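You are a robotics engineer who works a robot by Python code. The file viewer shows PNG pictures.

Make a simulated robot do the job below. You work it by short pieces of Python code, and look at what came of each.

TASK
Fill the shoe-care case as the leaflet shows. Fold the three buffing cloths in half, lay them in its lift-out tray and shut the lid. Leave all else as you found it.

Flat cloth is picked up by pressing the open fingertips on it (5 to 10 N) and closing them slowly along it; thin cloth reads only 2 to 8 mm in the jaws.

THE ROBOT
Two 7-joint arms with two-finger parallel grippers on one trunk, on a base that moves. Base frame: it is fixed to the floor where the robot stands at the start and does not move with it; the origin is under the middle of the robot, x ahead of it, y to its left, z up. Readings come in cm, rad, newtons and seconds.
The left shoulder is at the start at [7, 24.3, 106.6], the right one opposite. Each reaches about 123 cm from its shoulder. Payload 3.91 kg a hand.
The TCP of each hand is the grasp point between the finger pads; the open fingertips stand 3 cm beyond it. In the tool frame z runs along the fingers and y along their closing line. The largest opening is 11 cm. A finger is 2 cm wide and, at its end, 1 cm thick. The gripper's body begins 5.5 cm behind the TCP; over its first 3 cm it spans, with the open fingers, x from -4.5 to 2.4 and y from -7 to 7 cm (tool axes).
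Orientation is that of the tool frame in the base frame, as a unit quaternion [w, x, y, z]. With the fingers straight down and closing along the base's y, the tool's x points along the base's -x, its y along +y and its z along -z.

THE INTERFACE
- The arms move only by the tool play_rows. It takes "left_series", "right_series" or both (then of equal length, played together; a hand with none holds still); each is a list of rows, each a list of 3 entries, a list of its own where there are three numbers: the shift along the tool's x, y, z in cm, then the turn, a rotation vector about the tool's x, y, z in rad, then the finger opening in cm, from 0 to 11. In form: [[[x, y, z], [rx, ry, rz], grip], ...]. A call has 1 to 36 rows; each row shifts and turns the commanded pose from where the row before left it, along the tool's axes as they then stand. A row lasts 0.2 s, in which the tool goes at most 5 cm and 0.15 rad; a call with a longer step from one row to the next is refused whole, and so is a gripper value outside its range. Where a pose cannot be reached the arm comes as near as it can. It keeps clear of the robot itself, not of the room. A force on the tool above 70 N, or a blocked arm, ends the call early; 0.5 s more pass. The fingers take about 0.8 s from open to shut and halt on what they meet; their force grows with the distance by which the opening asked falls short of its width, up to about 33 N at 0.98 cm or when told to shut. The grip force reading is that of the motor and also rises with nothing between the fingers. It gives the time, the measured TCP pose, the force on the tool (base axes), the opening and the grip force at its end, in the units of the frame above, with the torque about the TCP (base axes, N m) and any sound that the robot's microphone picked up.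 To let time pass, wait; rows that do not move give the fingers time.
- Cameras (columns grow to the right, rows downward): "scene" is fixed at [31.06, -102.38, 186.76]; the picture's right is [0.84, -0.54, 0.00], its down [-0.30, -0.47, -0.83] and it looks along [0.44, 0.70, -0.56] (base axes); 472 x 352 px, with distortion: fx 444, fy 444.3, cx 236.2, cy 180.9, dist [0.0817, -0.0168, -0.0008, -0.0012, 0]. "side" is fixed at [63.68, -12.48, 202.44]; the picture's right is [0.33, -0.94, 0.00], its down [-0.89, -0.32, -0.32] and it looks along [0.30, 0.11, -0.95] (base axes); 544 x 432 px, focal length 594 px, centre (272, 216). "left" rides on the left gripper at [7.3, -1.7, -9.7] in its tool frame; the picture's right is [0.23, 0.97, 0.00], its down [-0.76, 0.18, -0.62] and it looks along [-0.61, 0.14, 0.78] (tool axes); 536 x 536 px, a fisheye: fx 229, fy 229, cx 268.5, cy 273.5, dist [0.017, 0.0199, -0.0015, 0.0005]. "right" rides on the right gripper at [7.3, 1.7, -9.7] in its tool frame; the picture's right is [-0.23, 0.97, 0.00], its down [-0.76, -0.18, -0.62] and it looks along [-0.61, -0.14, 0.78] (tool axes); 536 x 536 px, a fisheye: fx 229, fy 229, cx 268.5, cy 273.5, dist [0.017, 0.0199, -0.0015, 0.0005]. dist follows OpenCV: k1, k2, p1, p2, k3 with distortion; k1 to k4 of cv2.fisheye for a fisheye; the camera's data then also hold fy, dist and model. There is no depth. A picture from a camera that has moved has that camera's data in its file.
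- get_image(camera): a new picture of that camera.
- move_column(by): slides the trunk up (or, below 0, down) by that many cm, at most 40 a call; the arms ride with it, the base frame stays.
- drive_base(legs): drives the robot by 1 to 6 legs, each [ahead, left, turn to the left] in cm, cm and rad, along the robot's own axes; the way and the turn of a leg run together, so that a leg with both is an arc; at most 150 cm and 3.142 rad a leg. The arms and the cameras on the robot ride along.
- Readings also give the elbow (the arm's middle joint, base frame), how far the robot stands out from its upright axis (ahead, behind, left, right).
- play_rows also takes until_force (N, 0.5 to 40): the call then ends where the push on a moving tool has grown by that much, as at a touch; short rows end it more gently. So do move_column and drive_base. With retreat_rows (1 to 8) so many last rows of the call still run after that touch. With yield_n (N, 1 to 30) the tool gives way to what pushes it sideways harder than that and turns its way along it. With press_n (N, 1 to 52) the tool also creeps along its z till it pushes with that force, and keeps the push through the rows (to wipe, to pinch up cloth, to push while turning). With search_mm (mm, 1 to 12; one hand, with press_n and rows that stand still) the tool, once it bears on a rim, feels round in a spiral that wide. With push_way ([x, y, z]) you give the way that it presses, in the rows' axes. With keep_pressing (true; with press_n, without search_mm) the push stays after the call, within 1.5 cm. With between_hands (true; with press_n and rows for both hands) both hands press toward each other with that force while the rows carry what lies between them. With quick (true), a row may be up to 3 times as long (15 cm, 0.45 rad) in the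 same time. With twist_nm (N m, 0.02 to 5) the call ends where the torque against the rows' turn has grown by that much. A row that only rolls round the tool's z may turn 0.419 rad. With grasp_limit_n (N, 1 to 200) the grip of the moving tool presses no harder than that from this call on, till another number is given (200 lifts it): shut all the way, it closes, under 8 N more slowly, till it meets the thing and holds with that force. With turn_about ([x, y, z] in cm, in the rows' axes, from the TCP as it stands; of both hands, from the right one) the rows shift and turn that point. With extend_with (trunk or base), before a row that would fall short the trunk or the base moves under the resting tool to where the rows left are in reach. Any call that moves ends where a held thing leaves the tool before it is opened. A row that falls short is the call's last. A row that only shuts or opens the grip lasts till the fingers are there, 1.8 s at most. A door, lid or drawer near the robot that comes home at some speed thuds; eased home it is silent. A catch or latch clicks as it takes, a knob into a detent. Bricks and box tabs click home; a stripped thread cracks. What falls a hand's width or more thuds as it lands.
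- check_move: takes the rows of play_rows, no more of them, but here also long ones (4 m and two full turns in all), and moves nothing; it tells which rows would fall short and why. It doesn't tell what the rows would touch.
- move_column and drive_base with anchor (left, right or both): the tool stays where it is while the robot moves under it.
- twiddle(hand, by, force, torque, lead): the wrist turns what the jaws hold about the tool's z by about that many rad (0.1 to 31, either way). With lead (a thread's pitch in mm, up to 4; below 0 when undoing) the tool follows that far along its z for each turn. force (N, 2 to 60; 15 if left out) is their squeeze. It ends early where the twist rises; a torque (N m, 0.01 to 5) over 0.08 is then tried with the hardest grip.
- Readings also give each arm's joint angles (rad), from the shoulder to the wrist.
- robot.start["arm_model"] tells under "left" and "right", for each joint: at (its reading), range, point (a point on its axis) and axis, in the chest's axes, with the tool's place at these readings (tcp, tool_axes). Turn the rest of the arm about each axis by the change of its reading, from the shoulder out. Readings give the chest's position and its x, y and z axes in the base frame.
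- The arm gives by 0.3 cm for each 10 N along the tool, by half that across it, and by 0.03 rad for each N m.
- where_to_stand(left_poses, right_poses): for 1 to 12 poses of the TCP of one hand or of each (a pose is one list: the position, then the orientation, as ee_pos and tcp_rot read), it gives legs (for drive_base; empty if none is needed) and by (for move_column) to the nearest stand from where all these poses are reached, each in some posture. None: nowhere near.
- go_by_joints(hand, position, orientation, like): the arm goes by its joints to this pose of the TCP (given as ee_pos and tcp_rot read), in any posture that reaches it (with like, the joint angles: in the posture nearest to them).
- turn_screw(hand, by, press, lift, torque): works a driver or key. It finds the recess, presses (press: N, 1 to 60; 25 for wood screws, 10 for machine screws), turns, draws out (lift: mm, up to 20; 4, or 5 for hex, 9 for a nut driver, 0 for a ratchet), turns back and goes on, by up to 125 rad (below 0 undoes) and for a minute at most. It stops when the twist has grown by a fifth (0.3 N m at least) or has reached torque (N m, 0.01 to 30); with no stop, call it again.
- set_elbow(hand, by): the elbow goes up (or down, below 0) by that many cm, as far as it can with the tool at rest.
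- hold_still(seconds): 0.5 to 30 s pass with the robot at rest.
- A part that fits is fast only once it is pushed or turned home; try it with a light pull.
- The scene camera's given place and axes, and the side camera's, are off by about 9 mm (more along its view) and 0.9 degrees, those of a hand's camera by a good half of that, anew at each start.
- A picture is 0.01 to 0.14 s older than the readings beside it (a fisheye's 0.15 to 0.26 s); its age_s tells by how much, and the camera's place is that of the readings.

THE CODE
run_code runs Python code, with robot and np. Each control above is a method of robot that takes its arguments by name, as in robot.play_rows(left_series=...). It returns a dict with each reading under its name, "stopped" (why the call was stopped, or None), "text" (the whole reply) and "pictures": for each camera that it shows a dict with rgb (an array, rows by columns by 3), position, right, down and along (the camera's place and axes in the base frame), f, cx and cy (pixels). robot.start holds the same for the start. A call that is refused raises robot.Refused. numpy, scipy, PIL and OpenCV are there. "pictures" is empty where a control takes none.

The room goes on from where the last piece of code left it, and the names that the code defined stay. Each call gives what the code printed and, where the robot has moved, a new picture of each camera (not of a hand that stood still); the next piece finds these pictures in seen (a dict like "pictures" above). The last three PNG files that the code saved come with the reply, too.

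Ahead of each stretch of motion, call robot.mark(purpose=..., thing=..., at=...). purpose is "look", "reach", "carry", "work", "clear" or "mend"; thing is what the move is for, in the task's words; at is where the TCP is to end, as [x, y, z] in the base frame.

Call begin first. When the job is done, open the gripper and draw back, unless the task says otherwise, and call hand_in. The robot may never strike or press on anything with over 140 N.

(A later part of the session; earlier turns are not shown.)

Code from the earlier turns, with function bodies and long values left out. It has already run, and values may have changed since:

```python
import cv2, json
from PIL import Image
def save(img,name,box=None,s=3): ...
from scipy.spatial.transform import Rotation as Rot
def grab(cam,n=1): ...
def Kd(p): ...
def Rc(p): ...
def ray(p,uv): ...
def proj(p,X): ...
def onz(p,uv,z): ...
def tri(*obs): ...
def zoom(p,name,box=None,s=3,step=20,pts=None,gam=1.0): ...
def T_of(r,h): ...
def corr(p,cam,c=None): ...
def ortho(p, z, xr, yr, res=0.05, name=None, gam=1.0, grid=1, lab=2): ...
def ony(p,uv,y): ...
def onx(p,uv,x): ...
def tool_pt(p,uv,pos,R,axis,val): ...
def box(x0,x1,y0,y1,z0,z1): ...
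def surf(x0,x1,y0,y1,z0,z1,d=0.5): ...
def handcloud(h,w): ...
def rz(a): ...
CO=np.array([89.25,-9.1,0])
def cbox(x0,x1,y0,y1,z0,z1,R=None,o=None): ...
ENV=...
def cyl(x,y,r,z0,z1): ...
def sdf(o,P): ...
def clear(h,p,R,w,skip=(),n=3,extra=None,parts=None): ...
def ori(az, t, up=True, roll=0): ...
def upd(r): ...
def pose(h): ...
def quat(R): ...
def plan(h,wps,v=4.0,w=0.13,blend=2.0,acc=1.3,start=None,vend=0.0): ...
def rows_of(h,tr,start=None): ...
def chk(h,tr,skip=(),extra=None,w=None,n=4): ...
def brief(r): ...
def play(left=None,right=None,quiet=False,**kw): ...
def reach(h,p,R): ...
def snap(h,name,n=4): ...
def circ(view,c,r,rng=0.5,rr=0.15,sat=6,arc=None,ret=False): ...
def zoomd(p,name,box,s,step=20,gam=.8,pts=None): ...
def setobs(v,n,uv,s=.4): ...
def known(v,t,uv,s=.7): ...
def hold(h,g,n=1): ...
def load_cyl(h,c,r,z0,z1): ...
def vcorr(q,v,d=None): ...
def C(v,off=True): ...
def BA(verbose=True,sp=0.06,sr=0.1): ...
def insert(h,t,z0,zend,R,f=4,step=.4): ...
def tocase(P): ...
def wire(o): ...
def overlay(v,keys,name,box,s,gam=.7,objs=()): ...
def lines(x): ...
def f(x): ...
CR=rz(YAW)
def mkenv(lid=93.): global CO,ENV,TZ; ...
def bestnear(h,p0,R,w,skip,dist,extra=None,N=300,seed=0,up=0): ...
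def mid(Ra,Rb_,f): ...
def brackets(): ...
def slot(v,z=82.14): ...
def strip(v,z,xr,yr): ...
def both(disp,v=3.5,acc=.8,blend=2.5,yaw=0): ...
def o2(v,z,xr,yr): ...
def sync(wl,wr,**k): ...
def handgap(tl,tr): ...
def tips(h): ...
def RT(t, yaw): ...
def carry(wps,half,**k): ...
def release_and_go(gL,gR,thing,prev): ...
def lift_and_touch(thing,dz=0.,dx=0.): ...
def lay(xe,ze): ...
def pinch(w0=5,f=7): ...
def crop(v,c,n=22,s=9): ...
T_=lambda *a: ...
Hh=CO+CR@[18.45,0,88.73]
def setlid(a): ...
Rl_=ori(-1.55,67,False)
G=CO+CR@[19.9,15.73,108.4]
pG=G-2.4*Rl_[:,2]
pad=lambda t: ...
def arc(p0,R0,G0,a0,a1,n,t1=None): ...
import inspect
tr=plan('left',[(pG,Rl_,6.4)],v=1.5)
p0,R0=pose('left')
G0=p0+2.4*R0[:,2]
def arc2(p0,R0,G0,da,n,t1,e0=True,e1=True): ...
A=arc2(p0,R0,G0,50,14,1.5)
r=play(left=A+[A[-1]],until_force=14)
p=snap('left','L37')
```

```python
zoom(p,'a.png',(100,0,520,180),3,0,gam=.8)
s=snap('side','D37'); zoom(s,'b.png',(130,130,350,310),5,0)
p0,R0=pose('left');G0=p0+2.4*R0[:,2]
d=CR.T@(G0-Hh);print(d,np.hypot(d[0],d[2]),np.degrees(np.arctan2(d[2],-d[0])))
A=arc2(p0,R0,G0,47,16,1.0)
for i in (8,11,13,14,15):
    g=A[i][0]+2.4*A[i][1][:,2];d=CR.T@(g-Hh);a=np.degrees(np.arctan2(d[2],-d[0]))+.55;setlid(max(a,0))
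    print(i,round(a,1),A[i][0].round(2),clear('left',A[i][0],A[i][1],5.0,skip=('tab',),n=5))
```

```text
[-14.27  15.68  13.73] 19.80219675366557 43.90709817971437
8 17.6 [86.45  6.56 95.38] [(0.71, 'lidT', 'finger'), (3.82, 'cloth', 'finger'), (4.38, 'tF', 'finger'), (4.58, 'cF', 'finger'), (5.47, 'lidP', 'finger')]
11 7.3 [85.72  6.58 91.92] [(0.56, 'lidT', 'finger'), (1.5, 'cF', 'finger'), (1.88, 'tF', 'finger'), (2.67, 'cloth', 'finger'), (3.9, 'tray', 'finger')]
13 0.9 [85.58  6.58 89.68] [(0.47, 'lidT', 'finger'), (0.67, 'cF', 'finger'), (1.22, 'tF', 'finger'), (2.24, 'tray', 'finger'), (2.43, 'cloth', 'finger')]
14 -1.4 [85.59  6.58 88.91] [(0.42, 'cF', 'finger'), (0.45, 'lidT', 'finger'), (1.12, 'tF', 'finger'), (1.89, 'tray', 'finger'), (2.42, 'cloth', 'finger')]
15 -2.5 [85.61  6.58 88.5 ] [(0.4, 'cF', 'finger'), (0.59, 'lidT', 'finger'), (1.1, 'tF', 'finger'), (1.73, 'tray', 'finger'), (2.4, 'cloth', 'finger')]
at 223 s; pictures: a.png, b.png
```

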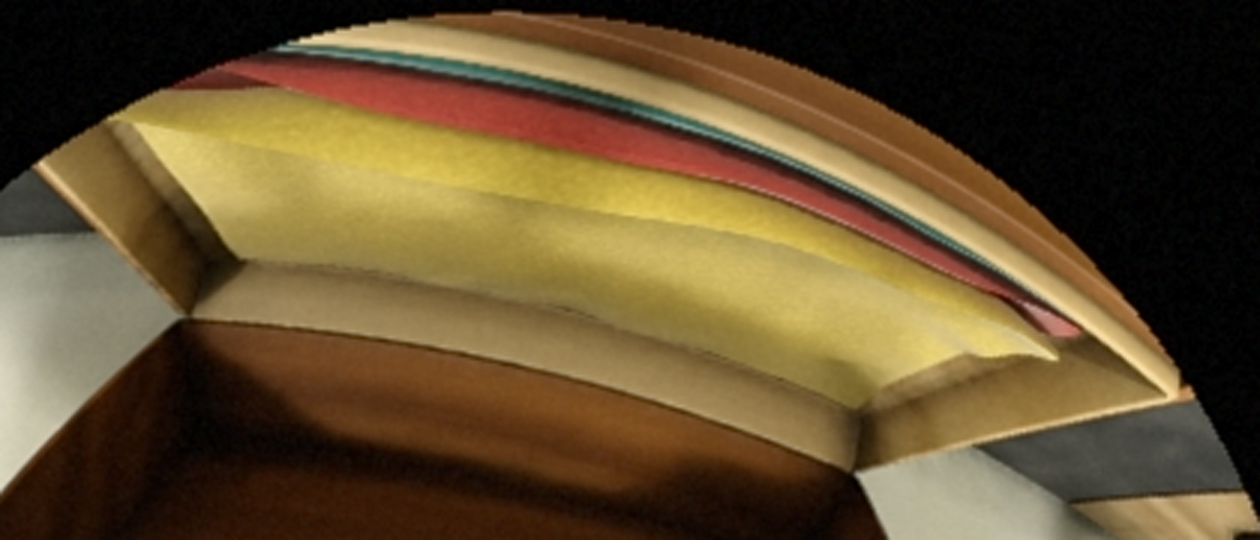

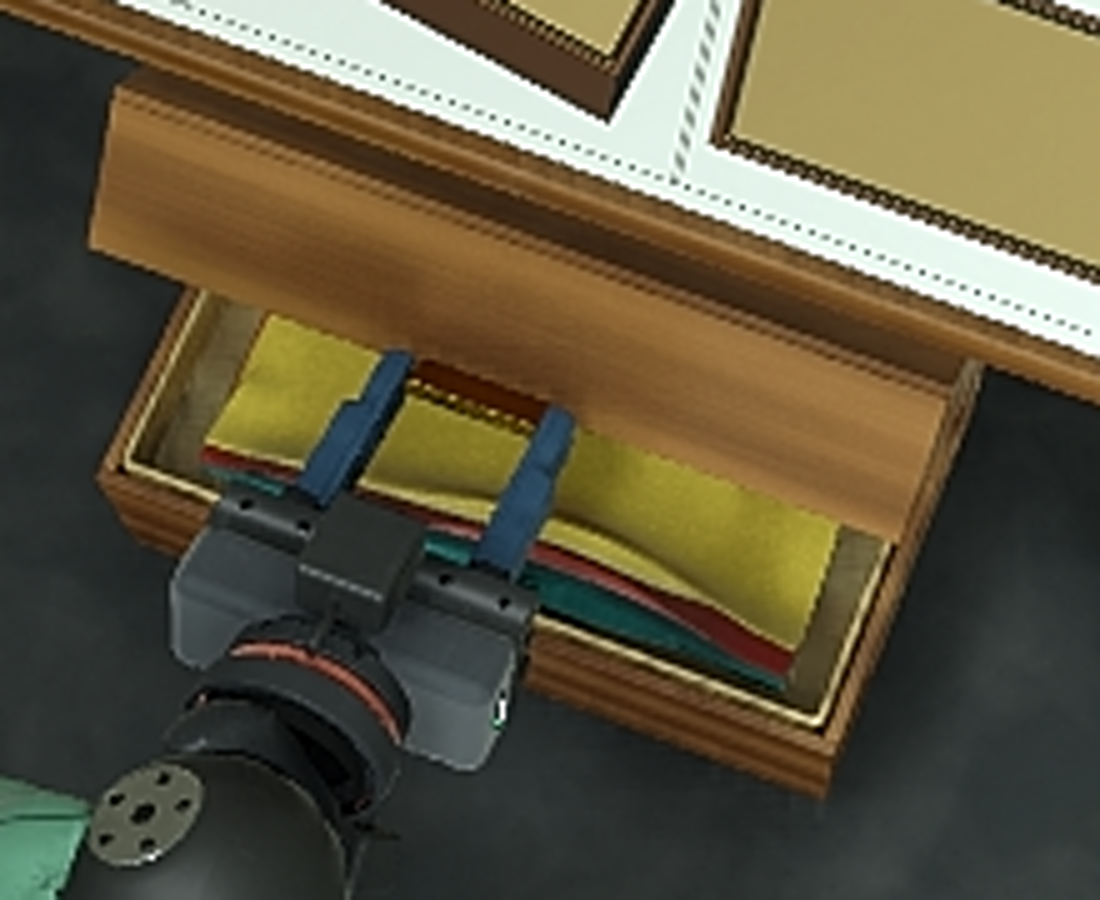

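```python
def arc3(p0,R0,G0,steps,t1):
    ax=CR[:,1];out=[];c=np.cumsum(steps)
    for a in c:
        Rm=Rot.from_rotvec(-ax*np.radians(a)).as_matrix();g=Hh+Rm@(G0-Hh)
        Q=Rot.from_rotvec(-ax*np.radians(t1*a/c[-1])).as_matrix()@R0
        out.append((g-Q@(R0.T@(G0-p0)),Q,0))
    return out
st=[1.4]*29+[1.1,.9,.7,.6,.55,.5,.5]
print(sum(st),len(st))
A=arc3(p0,R0,G0,st,1.0)
print(A[-1][0],clear('left',A[-1][0],A[-1][1],5.0,skip=('tab',),n=8))
r=play(left=A,until_force=6)
print(r['text'])
p=snap('left','L38');zoom(p,'a.png',(60,100,480,330),3,20,gam=.7)
s=snap('scene','S38'); zoom(s,'b.png',(170,150,300,280),7,0)
```

```text
45.449999999999996 36
[85.59  6.58 89.04] [(0.44, 'cF', 'finger'), (0.46, 'lidT', 'finger'), (1.13, 'tF', 'finger'), (1.93, 'tray', 'finger'), (2.43, 'cloth', 'finger'), (3.02, 'table', 'cam'), (5.0, 'insert', 'finger'), (5.79, 'lidP', 'finger')]
t 230.3 stop stopped in row 35 (left hand): the force on the tool changed by as much as was asked; the commanded pose now lies on the row's line, as far along as the tool got
 l [85.59, 6.57, 89.78] q[0.571, 0.01, 0.821, -0.009] F[1.1, 1.5, 2.6] w4.98 gf9.8 el[48.2, 52.1, 85.0] j[1.06, 0.6, -1.14, 1.99, 0.09, -1.35, 1.2]
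 r [68.02, -34.06, 99.01] q[0.094, 0.71, 0.692, 0.089] F[-0.4, -0.2, -0.4] w8.05 gf0.0 el[32.1, -72.3, 107.6] j[1.58, 1.16, -1.34, 2.13, -1.67, 1.63, -0.59] 
  t: 230.3 | left_ee_pos: [85.59, 6.57, 89.78] | left_tcp_rot: [0.571, 0.01, 0.821, -0.009] | left_force: [1.1, 1.5, 2.6] | left_ft_torque: [0.03, 0.08, -0.03] | left_width: 4.98 | left_grasp_force: 9.8 | left_joint angles: [1.056, 0.602, -1.14, 1.988, 0.093, -1.347, 1.196] | left_elbow: [48.2, 52.1, 85.0] | right_ee_pos: [68.02, -34.06, 99.01] | right_tcp_rot: [0.094, 0.71, 0.692, 0.089] | right_force: [-0.4, -0.2, -0.4] | right_ft_torque: [0.03, -0.06, 0.01] | right_width: 8.05 | right_grasp_force: 0.0 | right_joint angles: [1.581, 1.157, -1.34, 2.128, -1.669, 1.628, -0.59] | right_elbow: [32.1, -72.3, 107.6] | left joints allow a turn about the tool's z of: [5.411, -2.793] | trunk travel left (down, up): [-51.0, 43.0] | robot x, y, heading: [-0.09, 0.08, -0.0] | stands out: [89.0, 27.0, 61.0, 81.0] | chest position: [0.92, -0.2, 106.45] | chest axes: [[1.0, 0.0002, -0.0087], [-0.0002, 1.0, 0.0018], [0.0087, -0.0018, 1.0]] | stopped in row 35 (left hand): the force on the tool changed by as much as was asked; the commanded pose now lies on the row's line, as far along as the tool got
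t: 230.3
left_ee_pos: [85.59, 6.57, 89.78]
left_tcp_rot: [0.571, 0.01, 0.821, -0.009]
left_force: [1.1, 1.5, 2.6]
left_ft_torque: [0.03, 0.08, -0.03]
left_width: 4.98
left_grasp_force: 9.8
left_joint angles: [1.056, 0.602, -1.14, 1.988, 0.093, -1.347, 1.196]
left_elbow: [48.2, 52.1, 85.0]
right_ee_pos: [68.02, -34.06, 99.01]
right_tcp_rot: [0.094, 0.71, 0.692, 0.089]
right_force: [-0.4, -0.2, -0.4]
right_ft_torque: [0.03, -0.06, 0.01]
right_width: 8.05
right_grasp_force: 0.0
right_joint angles: [1.581, 1.157, -1.34, 2.128, -1.669, 1.628, -0.59]
right_elbow: [32.1, -72.3, 107.6]
left joints allow a turn about the tool's z of: [5.411, -2.793]
trunk travel left (down, up): [-51.0, 43.0]
robot x, y, heading: [-0.09, 0.08, -0.0]
stands out: [89.0, 27.0, 61.0, 81.0]
chest position: [0.92, -0.2, 106.45]
chest axes: [[1.0, 0.0002, -0.0087], [-0.0002, 1.0, 0.0018], [0.0087, -0.0018, 1.0]]
stopped in row 35 (left hand): the force on the tool changed by as much as was asked; the commanded pose now lies on the row's line, as far along as the tool got
at 230 s; pictures: scene, left, side, a.png, b.png
```

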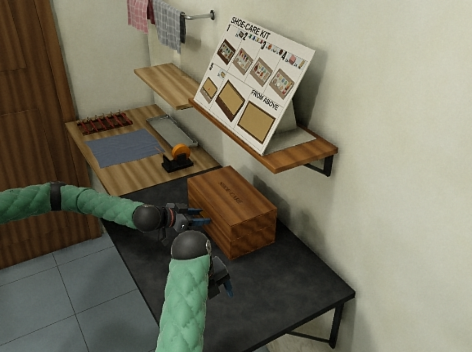

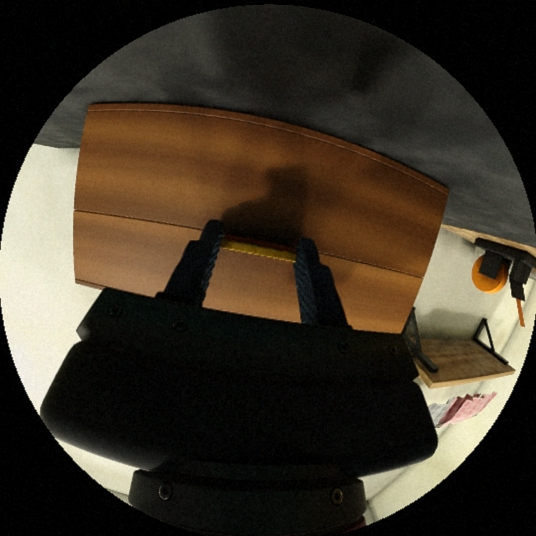

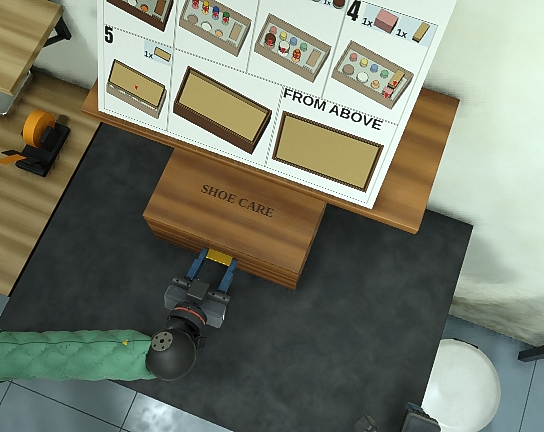

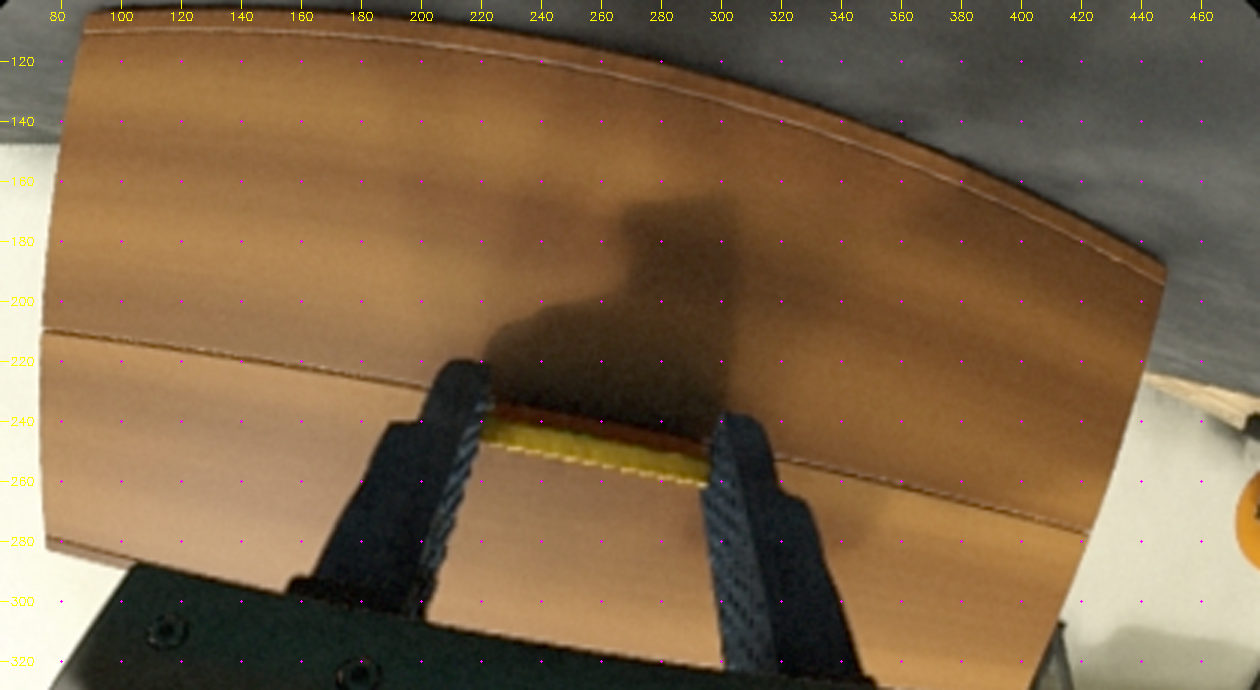

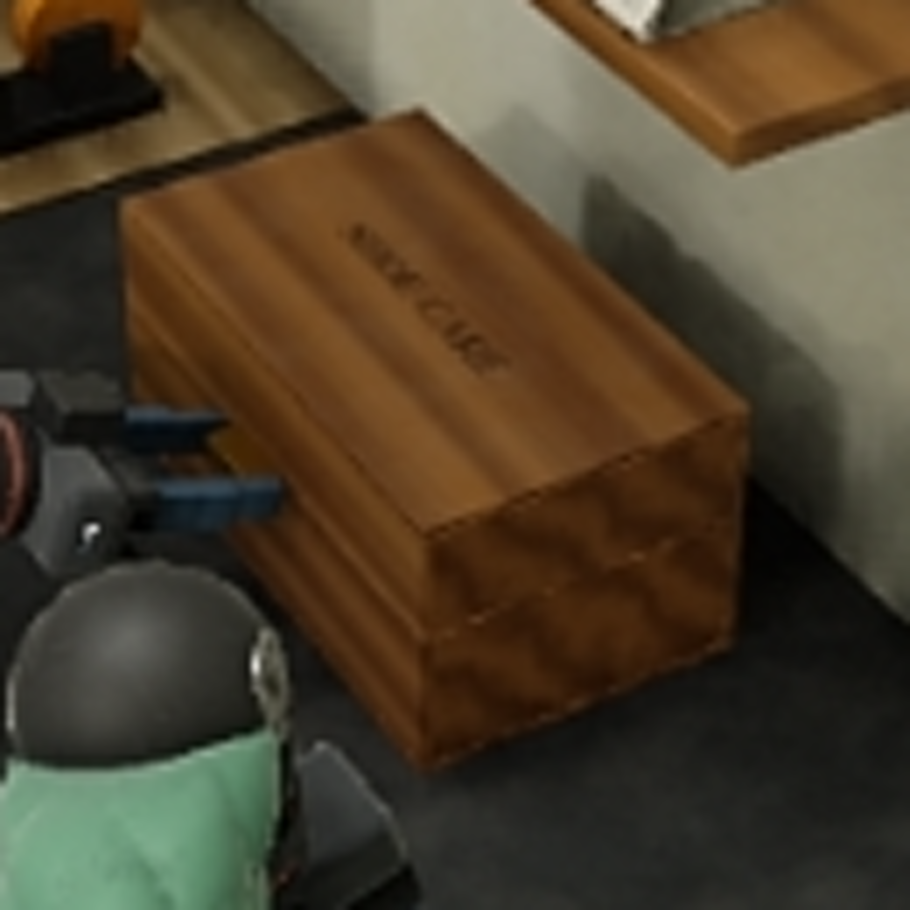

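```python
p=snap('left','L39',8)
zoom(p,'a.png',(60,190,220,250),8,20,gam=.7)
zoom(p,'b.png',(290,220,450,300),8,20,gam=.7)
im=p['rgb'].astype(float).mean(2)
for u in (100,150,190,330,370,405):
    v0={100:212,150:219,190:226,330:254,370:263,405:272}[u]
    print(u,im[v0-6:v0+7,u].round().astype(int))
# seam height on the front face
n=CR[:,0];q=CO.copy()
def onface(p,u,v):
    a=np.array(onx(p,(u,v),88.0));b=np.array(onx(p,(u,v),90.0));t=((q-a)@n)/((b-a)@n);return a+t*(b-a)
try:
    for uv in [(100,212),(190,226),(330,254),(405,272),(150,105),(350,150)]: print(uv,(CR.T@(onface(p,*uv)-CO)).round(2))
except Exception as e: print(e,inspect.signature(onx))
```

```text
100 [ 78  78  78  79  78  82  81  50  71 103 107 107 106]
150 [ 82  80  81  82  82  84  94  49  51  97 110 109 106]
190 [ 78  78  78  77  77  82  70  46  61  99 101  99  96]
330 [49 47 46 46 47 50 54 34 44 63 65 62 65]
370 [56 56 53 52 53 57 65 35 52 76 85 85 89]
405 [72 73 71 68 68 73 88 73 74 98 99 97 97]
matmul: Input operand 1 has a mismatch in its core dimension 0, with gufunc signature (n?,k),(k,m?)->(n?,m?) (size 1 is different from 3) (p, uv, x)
at 230 s; pictures: a.png, b.png
```

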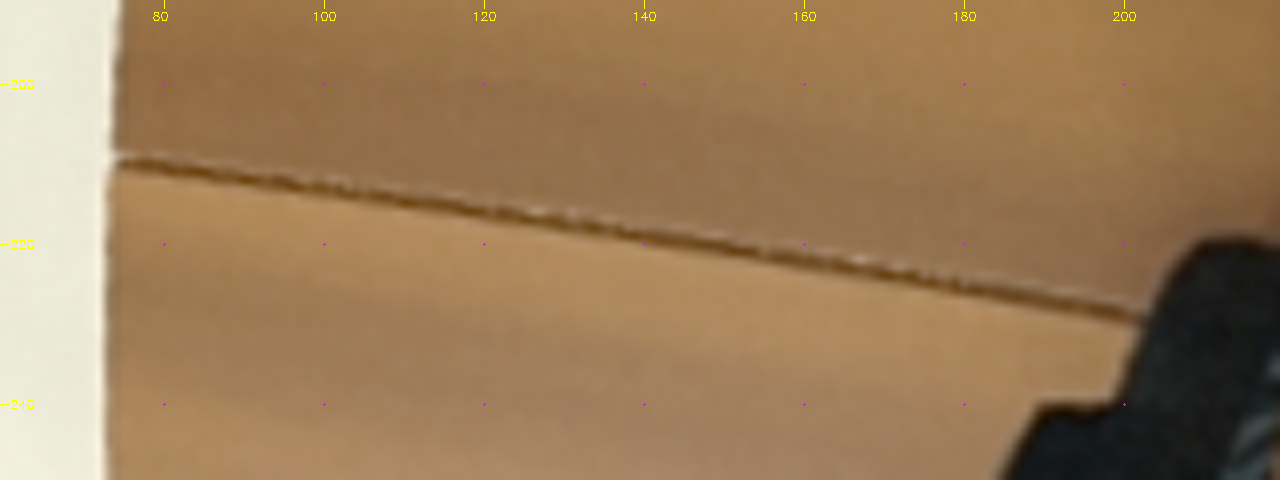

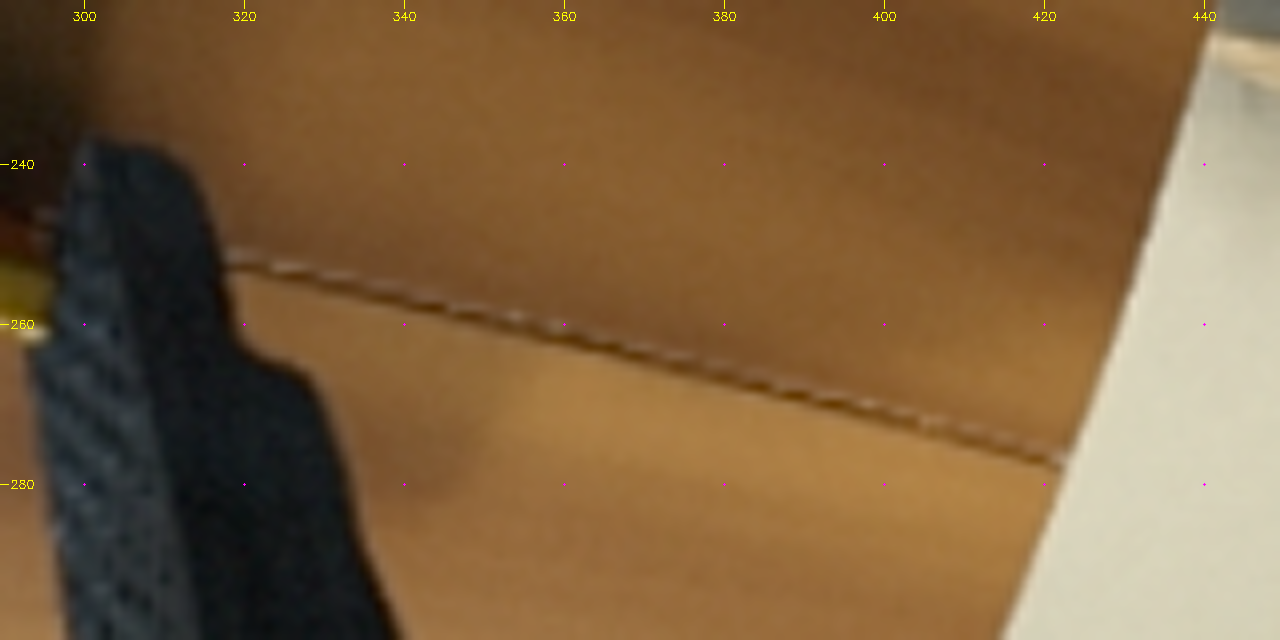

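```python
setlid(0)
p0,R0=pose('left')
pe=np.array([71.,10.,99.])
tr=[(p0,R0,7.0)]+plan('left',[(p0-5*R0[:,2],R0,7.5),(pe,R0,8.0)],v=4,start=(p0,R0,7.0))
print(len(tr),chk('left',tr))
c=robot.check_move(left_series=rows_of('left',tr));print(c['text'])
if 'short' not in c['text'] or 'no row' in c['text'].lower() or True:
    pass
```

```text
9 [(0.46, 'lidT', 'finger', 0), (0.72, 'cF', 'finger', 0), (0.97, 'tab', 'finger', 0), (1.27, 'tF', 'finger', 0)]
every row is in reach
at 230 s; pictures: scene, side
```

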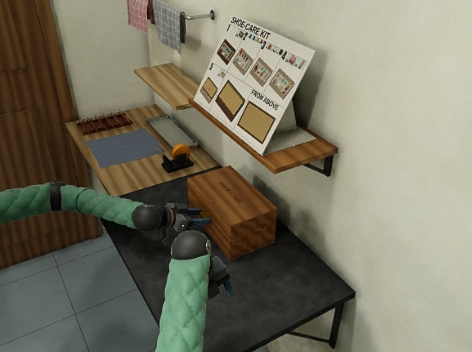

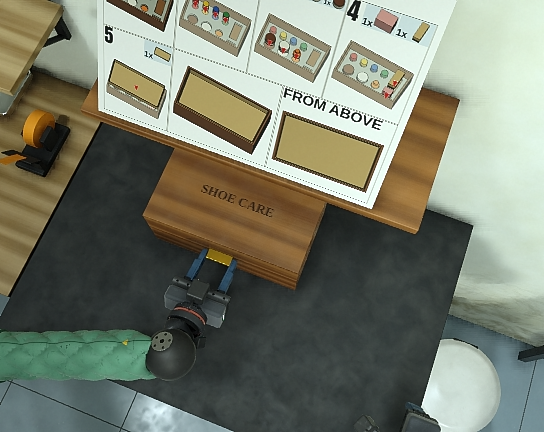

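```python
robot.mark(purpose='clear',thing='lid',at=[float(x) for x in pe])
r=play(left=tr)
p=snap('left','L40');zoom(p,'a.png',None,2,0,gam=.8)
s=snap('scene','S40'); zoom(s,'b.png',None,2,0)
a=cv2.resize(robot.start['pictures']['scene']['rgb'],None,fx=2,fy=2,interpolation=cv2.INTER_CUBIC)
Image.fromarray(a).save('c.png')
```

```text
t 233.0 stop None
 l [71.06, 9.97, 99.01] q[0.571, 0.012, 0.821, -0.008] F[1.5, 0.4, 0.8] w7.99 gf0.0 el[46.11, 57.1, 88.4] j[1.1, 0.71, -1.06, 2.34, 0.22, -1.62, 1.19]
 r [68.01, -34.07, 99.03] q[0.094, 0.71, 0.692, 0.089] F[-0.3, -0.2, -0.6] w8.05 gf0.0 el[32.1, -72.3, 107.6] j[1.58, 1.16, -1.34, 2.13, -1.67, 1.63, -0.59] 
  t: 233.0 | left_ee_pos: [71.06, 9.97, 99.01] | left_tcp_rot: [0.571, 0.012, 0.821, -0.008] | left_force: [1.5, 0.4, 0.8] | left_ft_torque: [-0.01, 0.15, -0.07] | left_width: 7.99 | left_grasp_force: 0.0 | left_joint angles: [1.096, 0.71, -1.063, 2.344, 0.216, -1.62, 1.192] | left_elbow: [46.11, 57.1, 88.4] | right_ee_pos: [68.01, -34.07, 99.03] | right_tcp_rot: [0.094, 0.71, 0.692, 0.089] | right_force: [-0.3, -0.2, -0.6] | right_ft_torque: [0.04, -0.05, 0.01] | right_width: 8.05 | right_grasp_force: 0.0 | right_joint angles: [1.58, 1.157, -1.34, 2.128, -1.669, 1.628, -0.592] | right_elbow: [32.1, -72.3, 107.6] | left joints allow a turn about the tool's z of: [5.411, -2.967] | trunk travel left (down, up): [-51.0, 43.0] | robot x, y, heading: [-0.09, 0.08, -0.0] | stands out: [74.0, 27.0, 66.0, 81.0] | chest position: [0.88, -0.17, 106.44] | chest axes: [[1.0, 0.0002, -0.0083], [-0.0002, 1.0, 0.0016], [0.0083, -0.0016, 1.0]]
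at 233 s; pictures: scene, left, side, a.png, b.png, c.png
```

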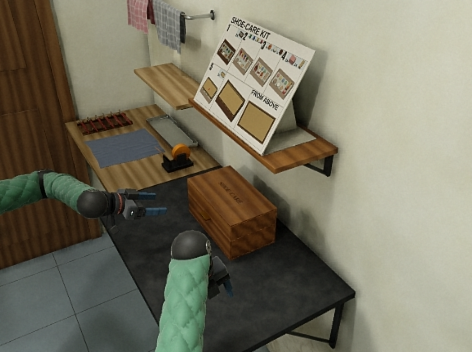

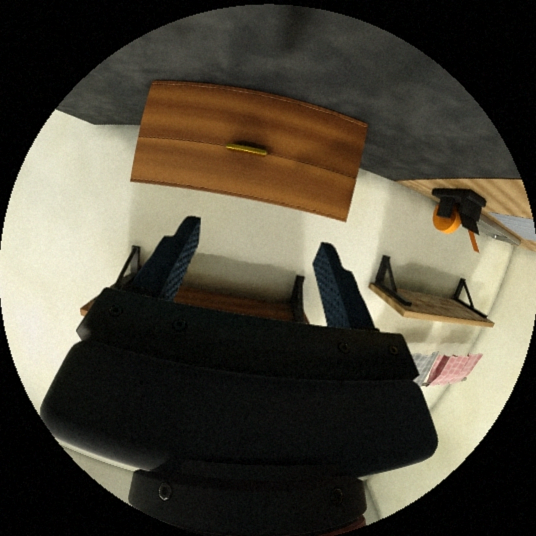

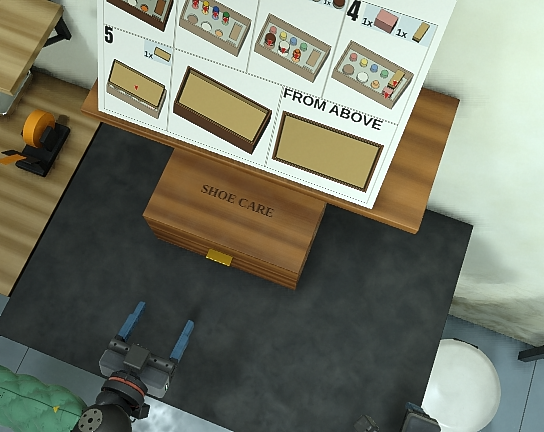

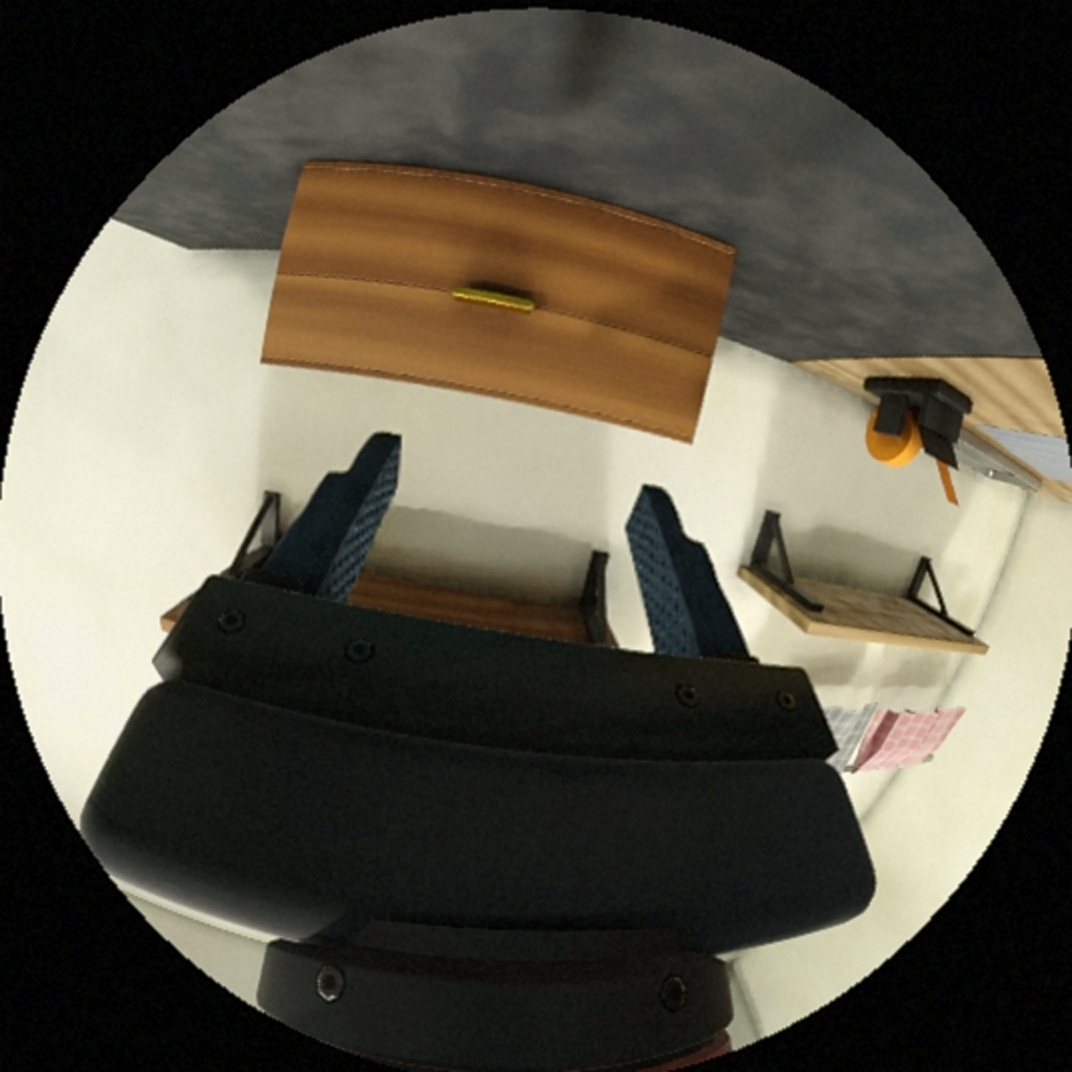

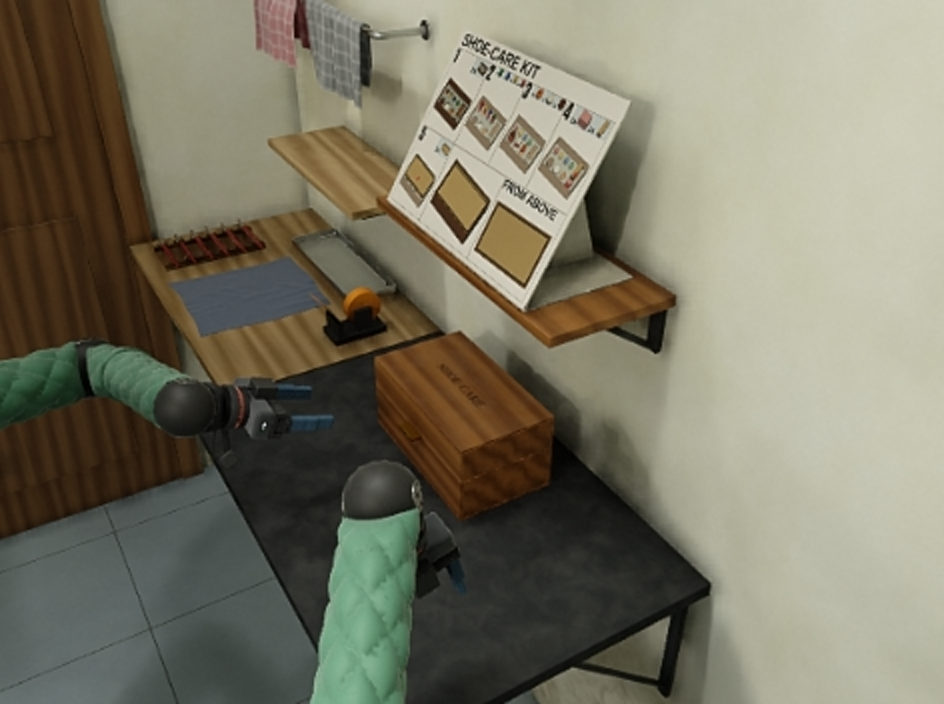

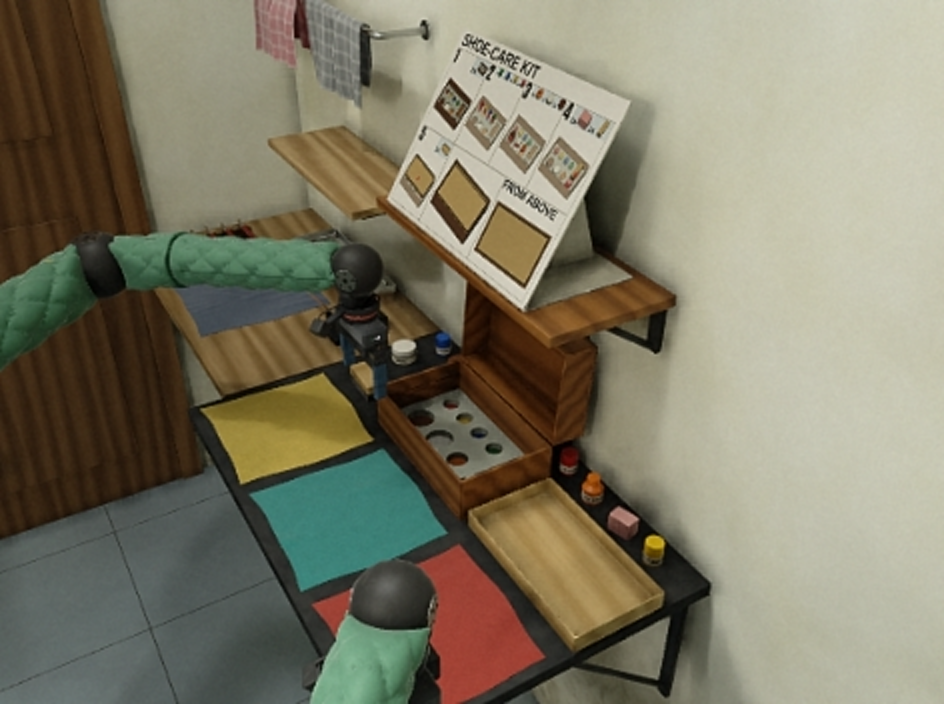

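Request:
hand_in()

```text
Handed in.
```

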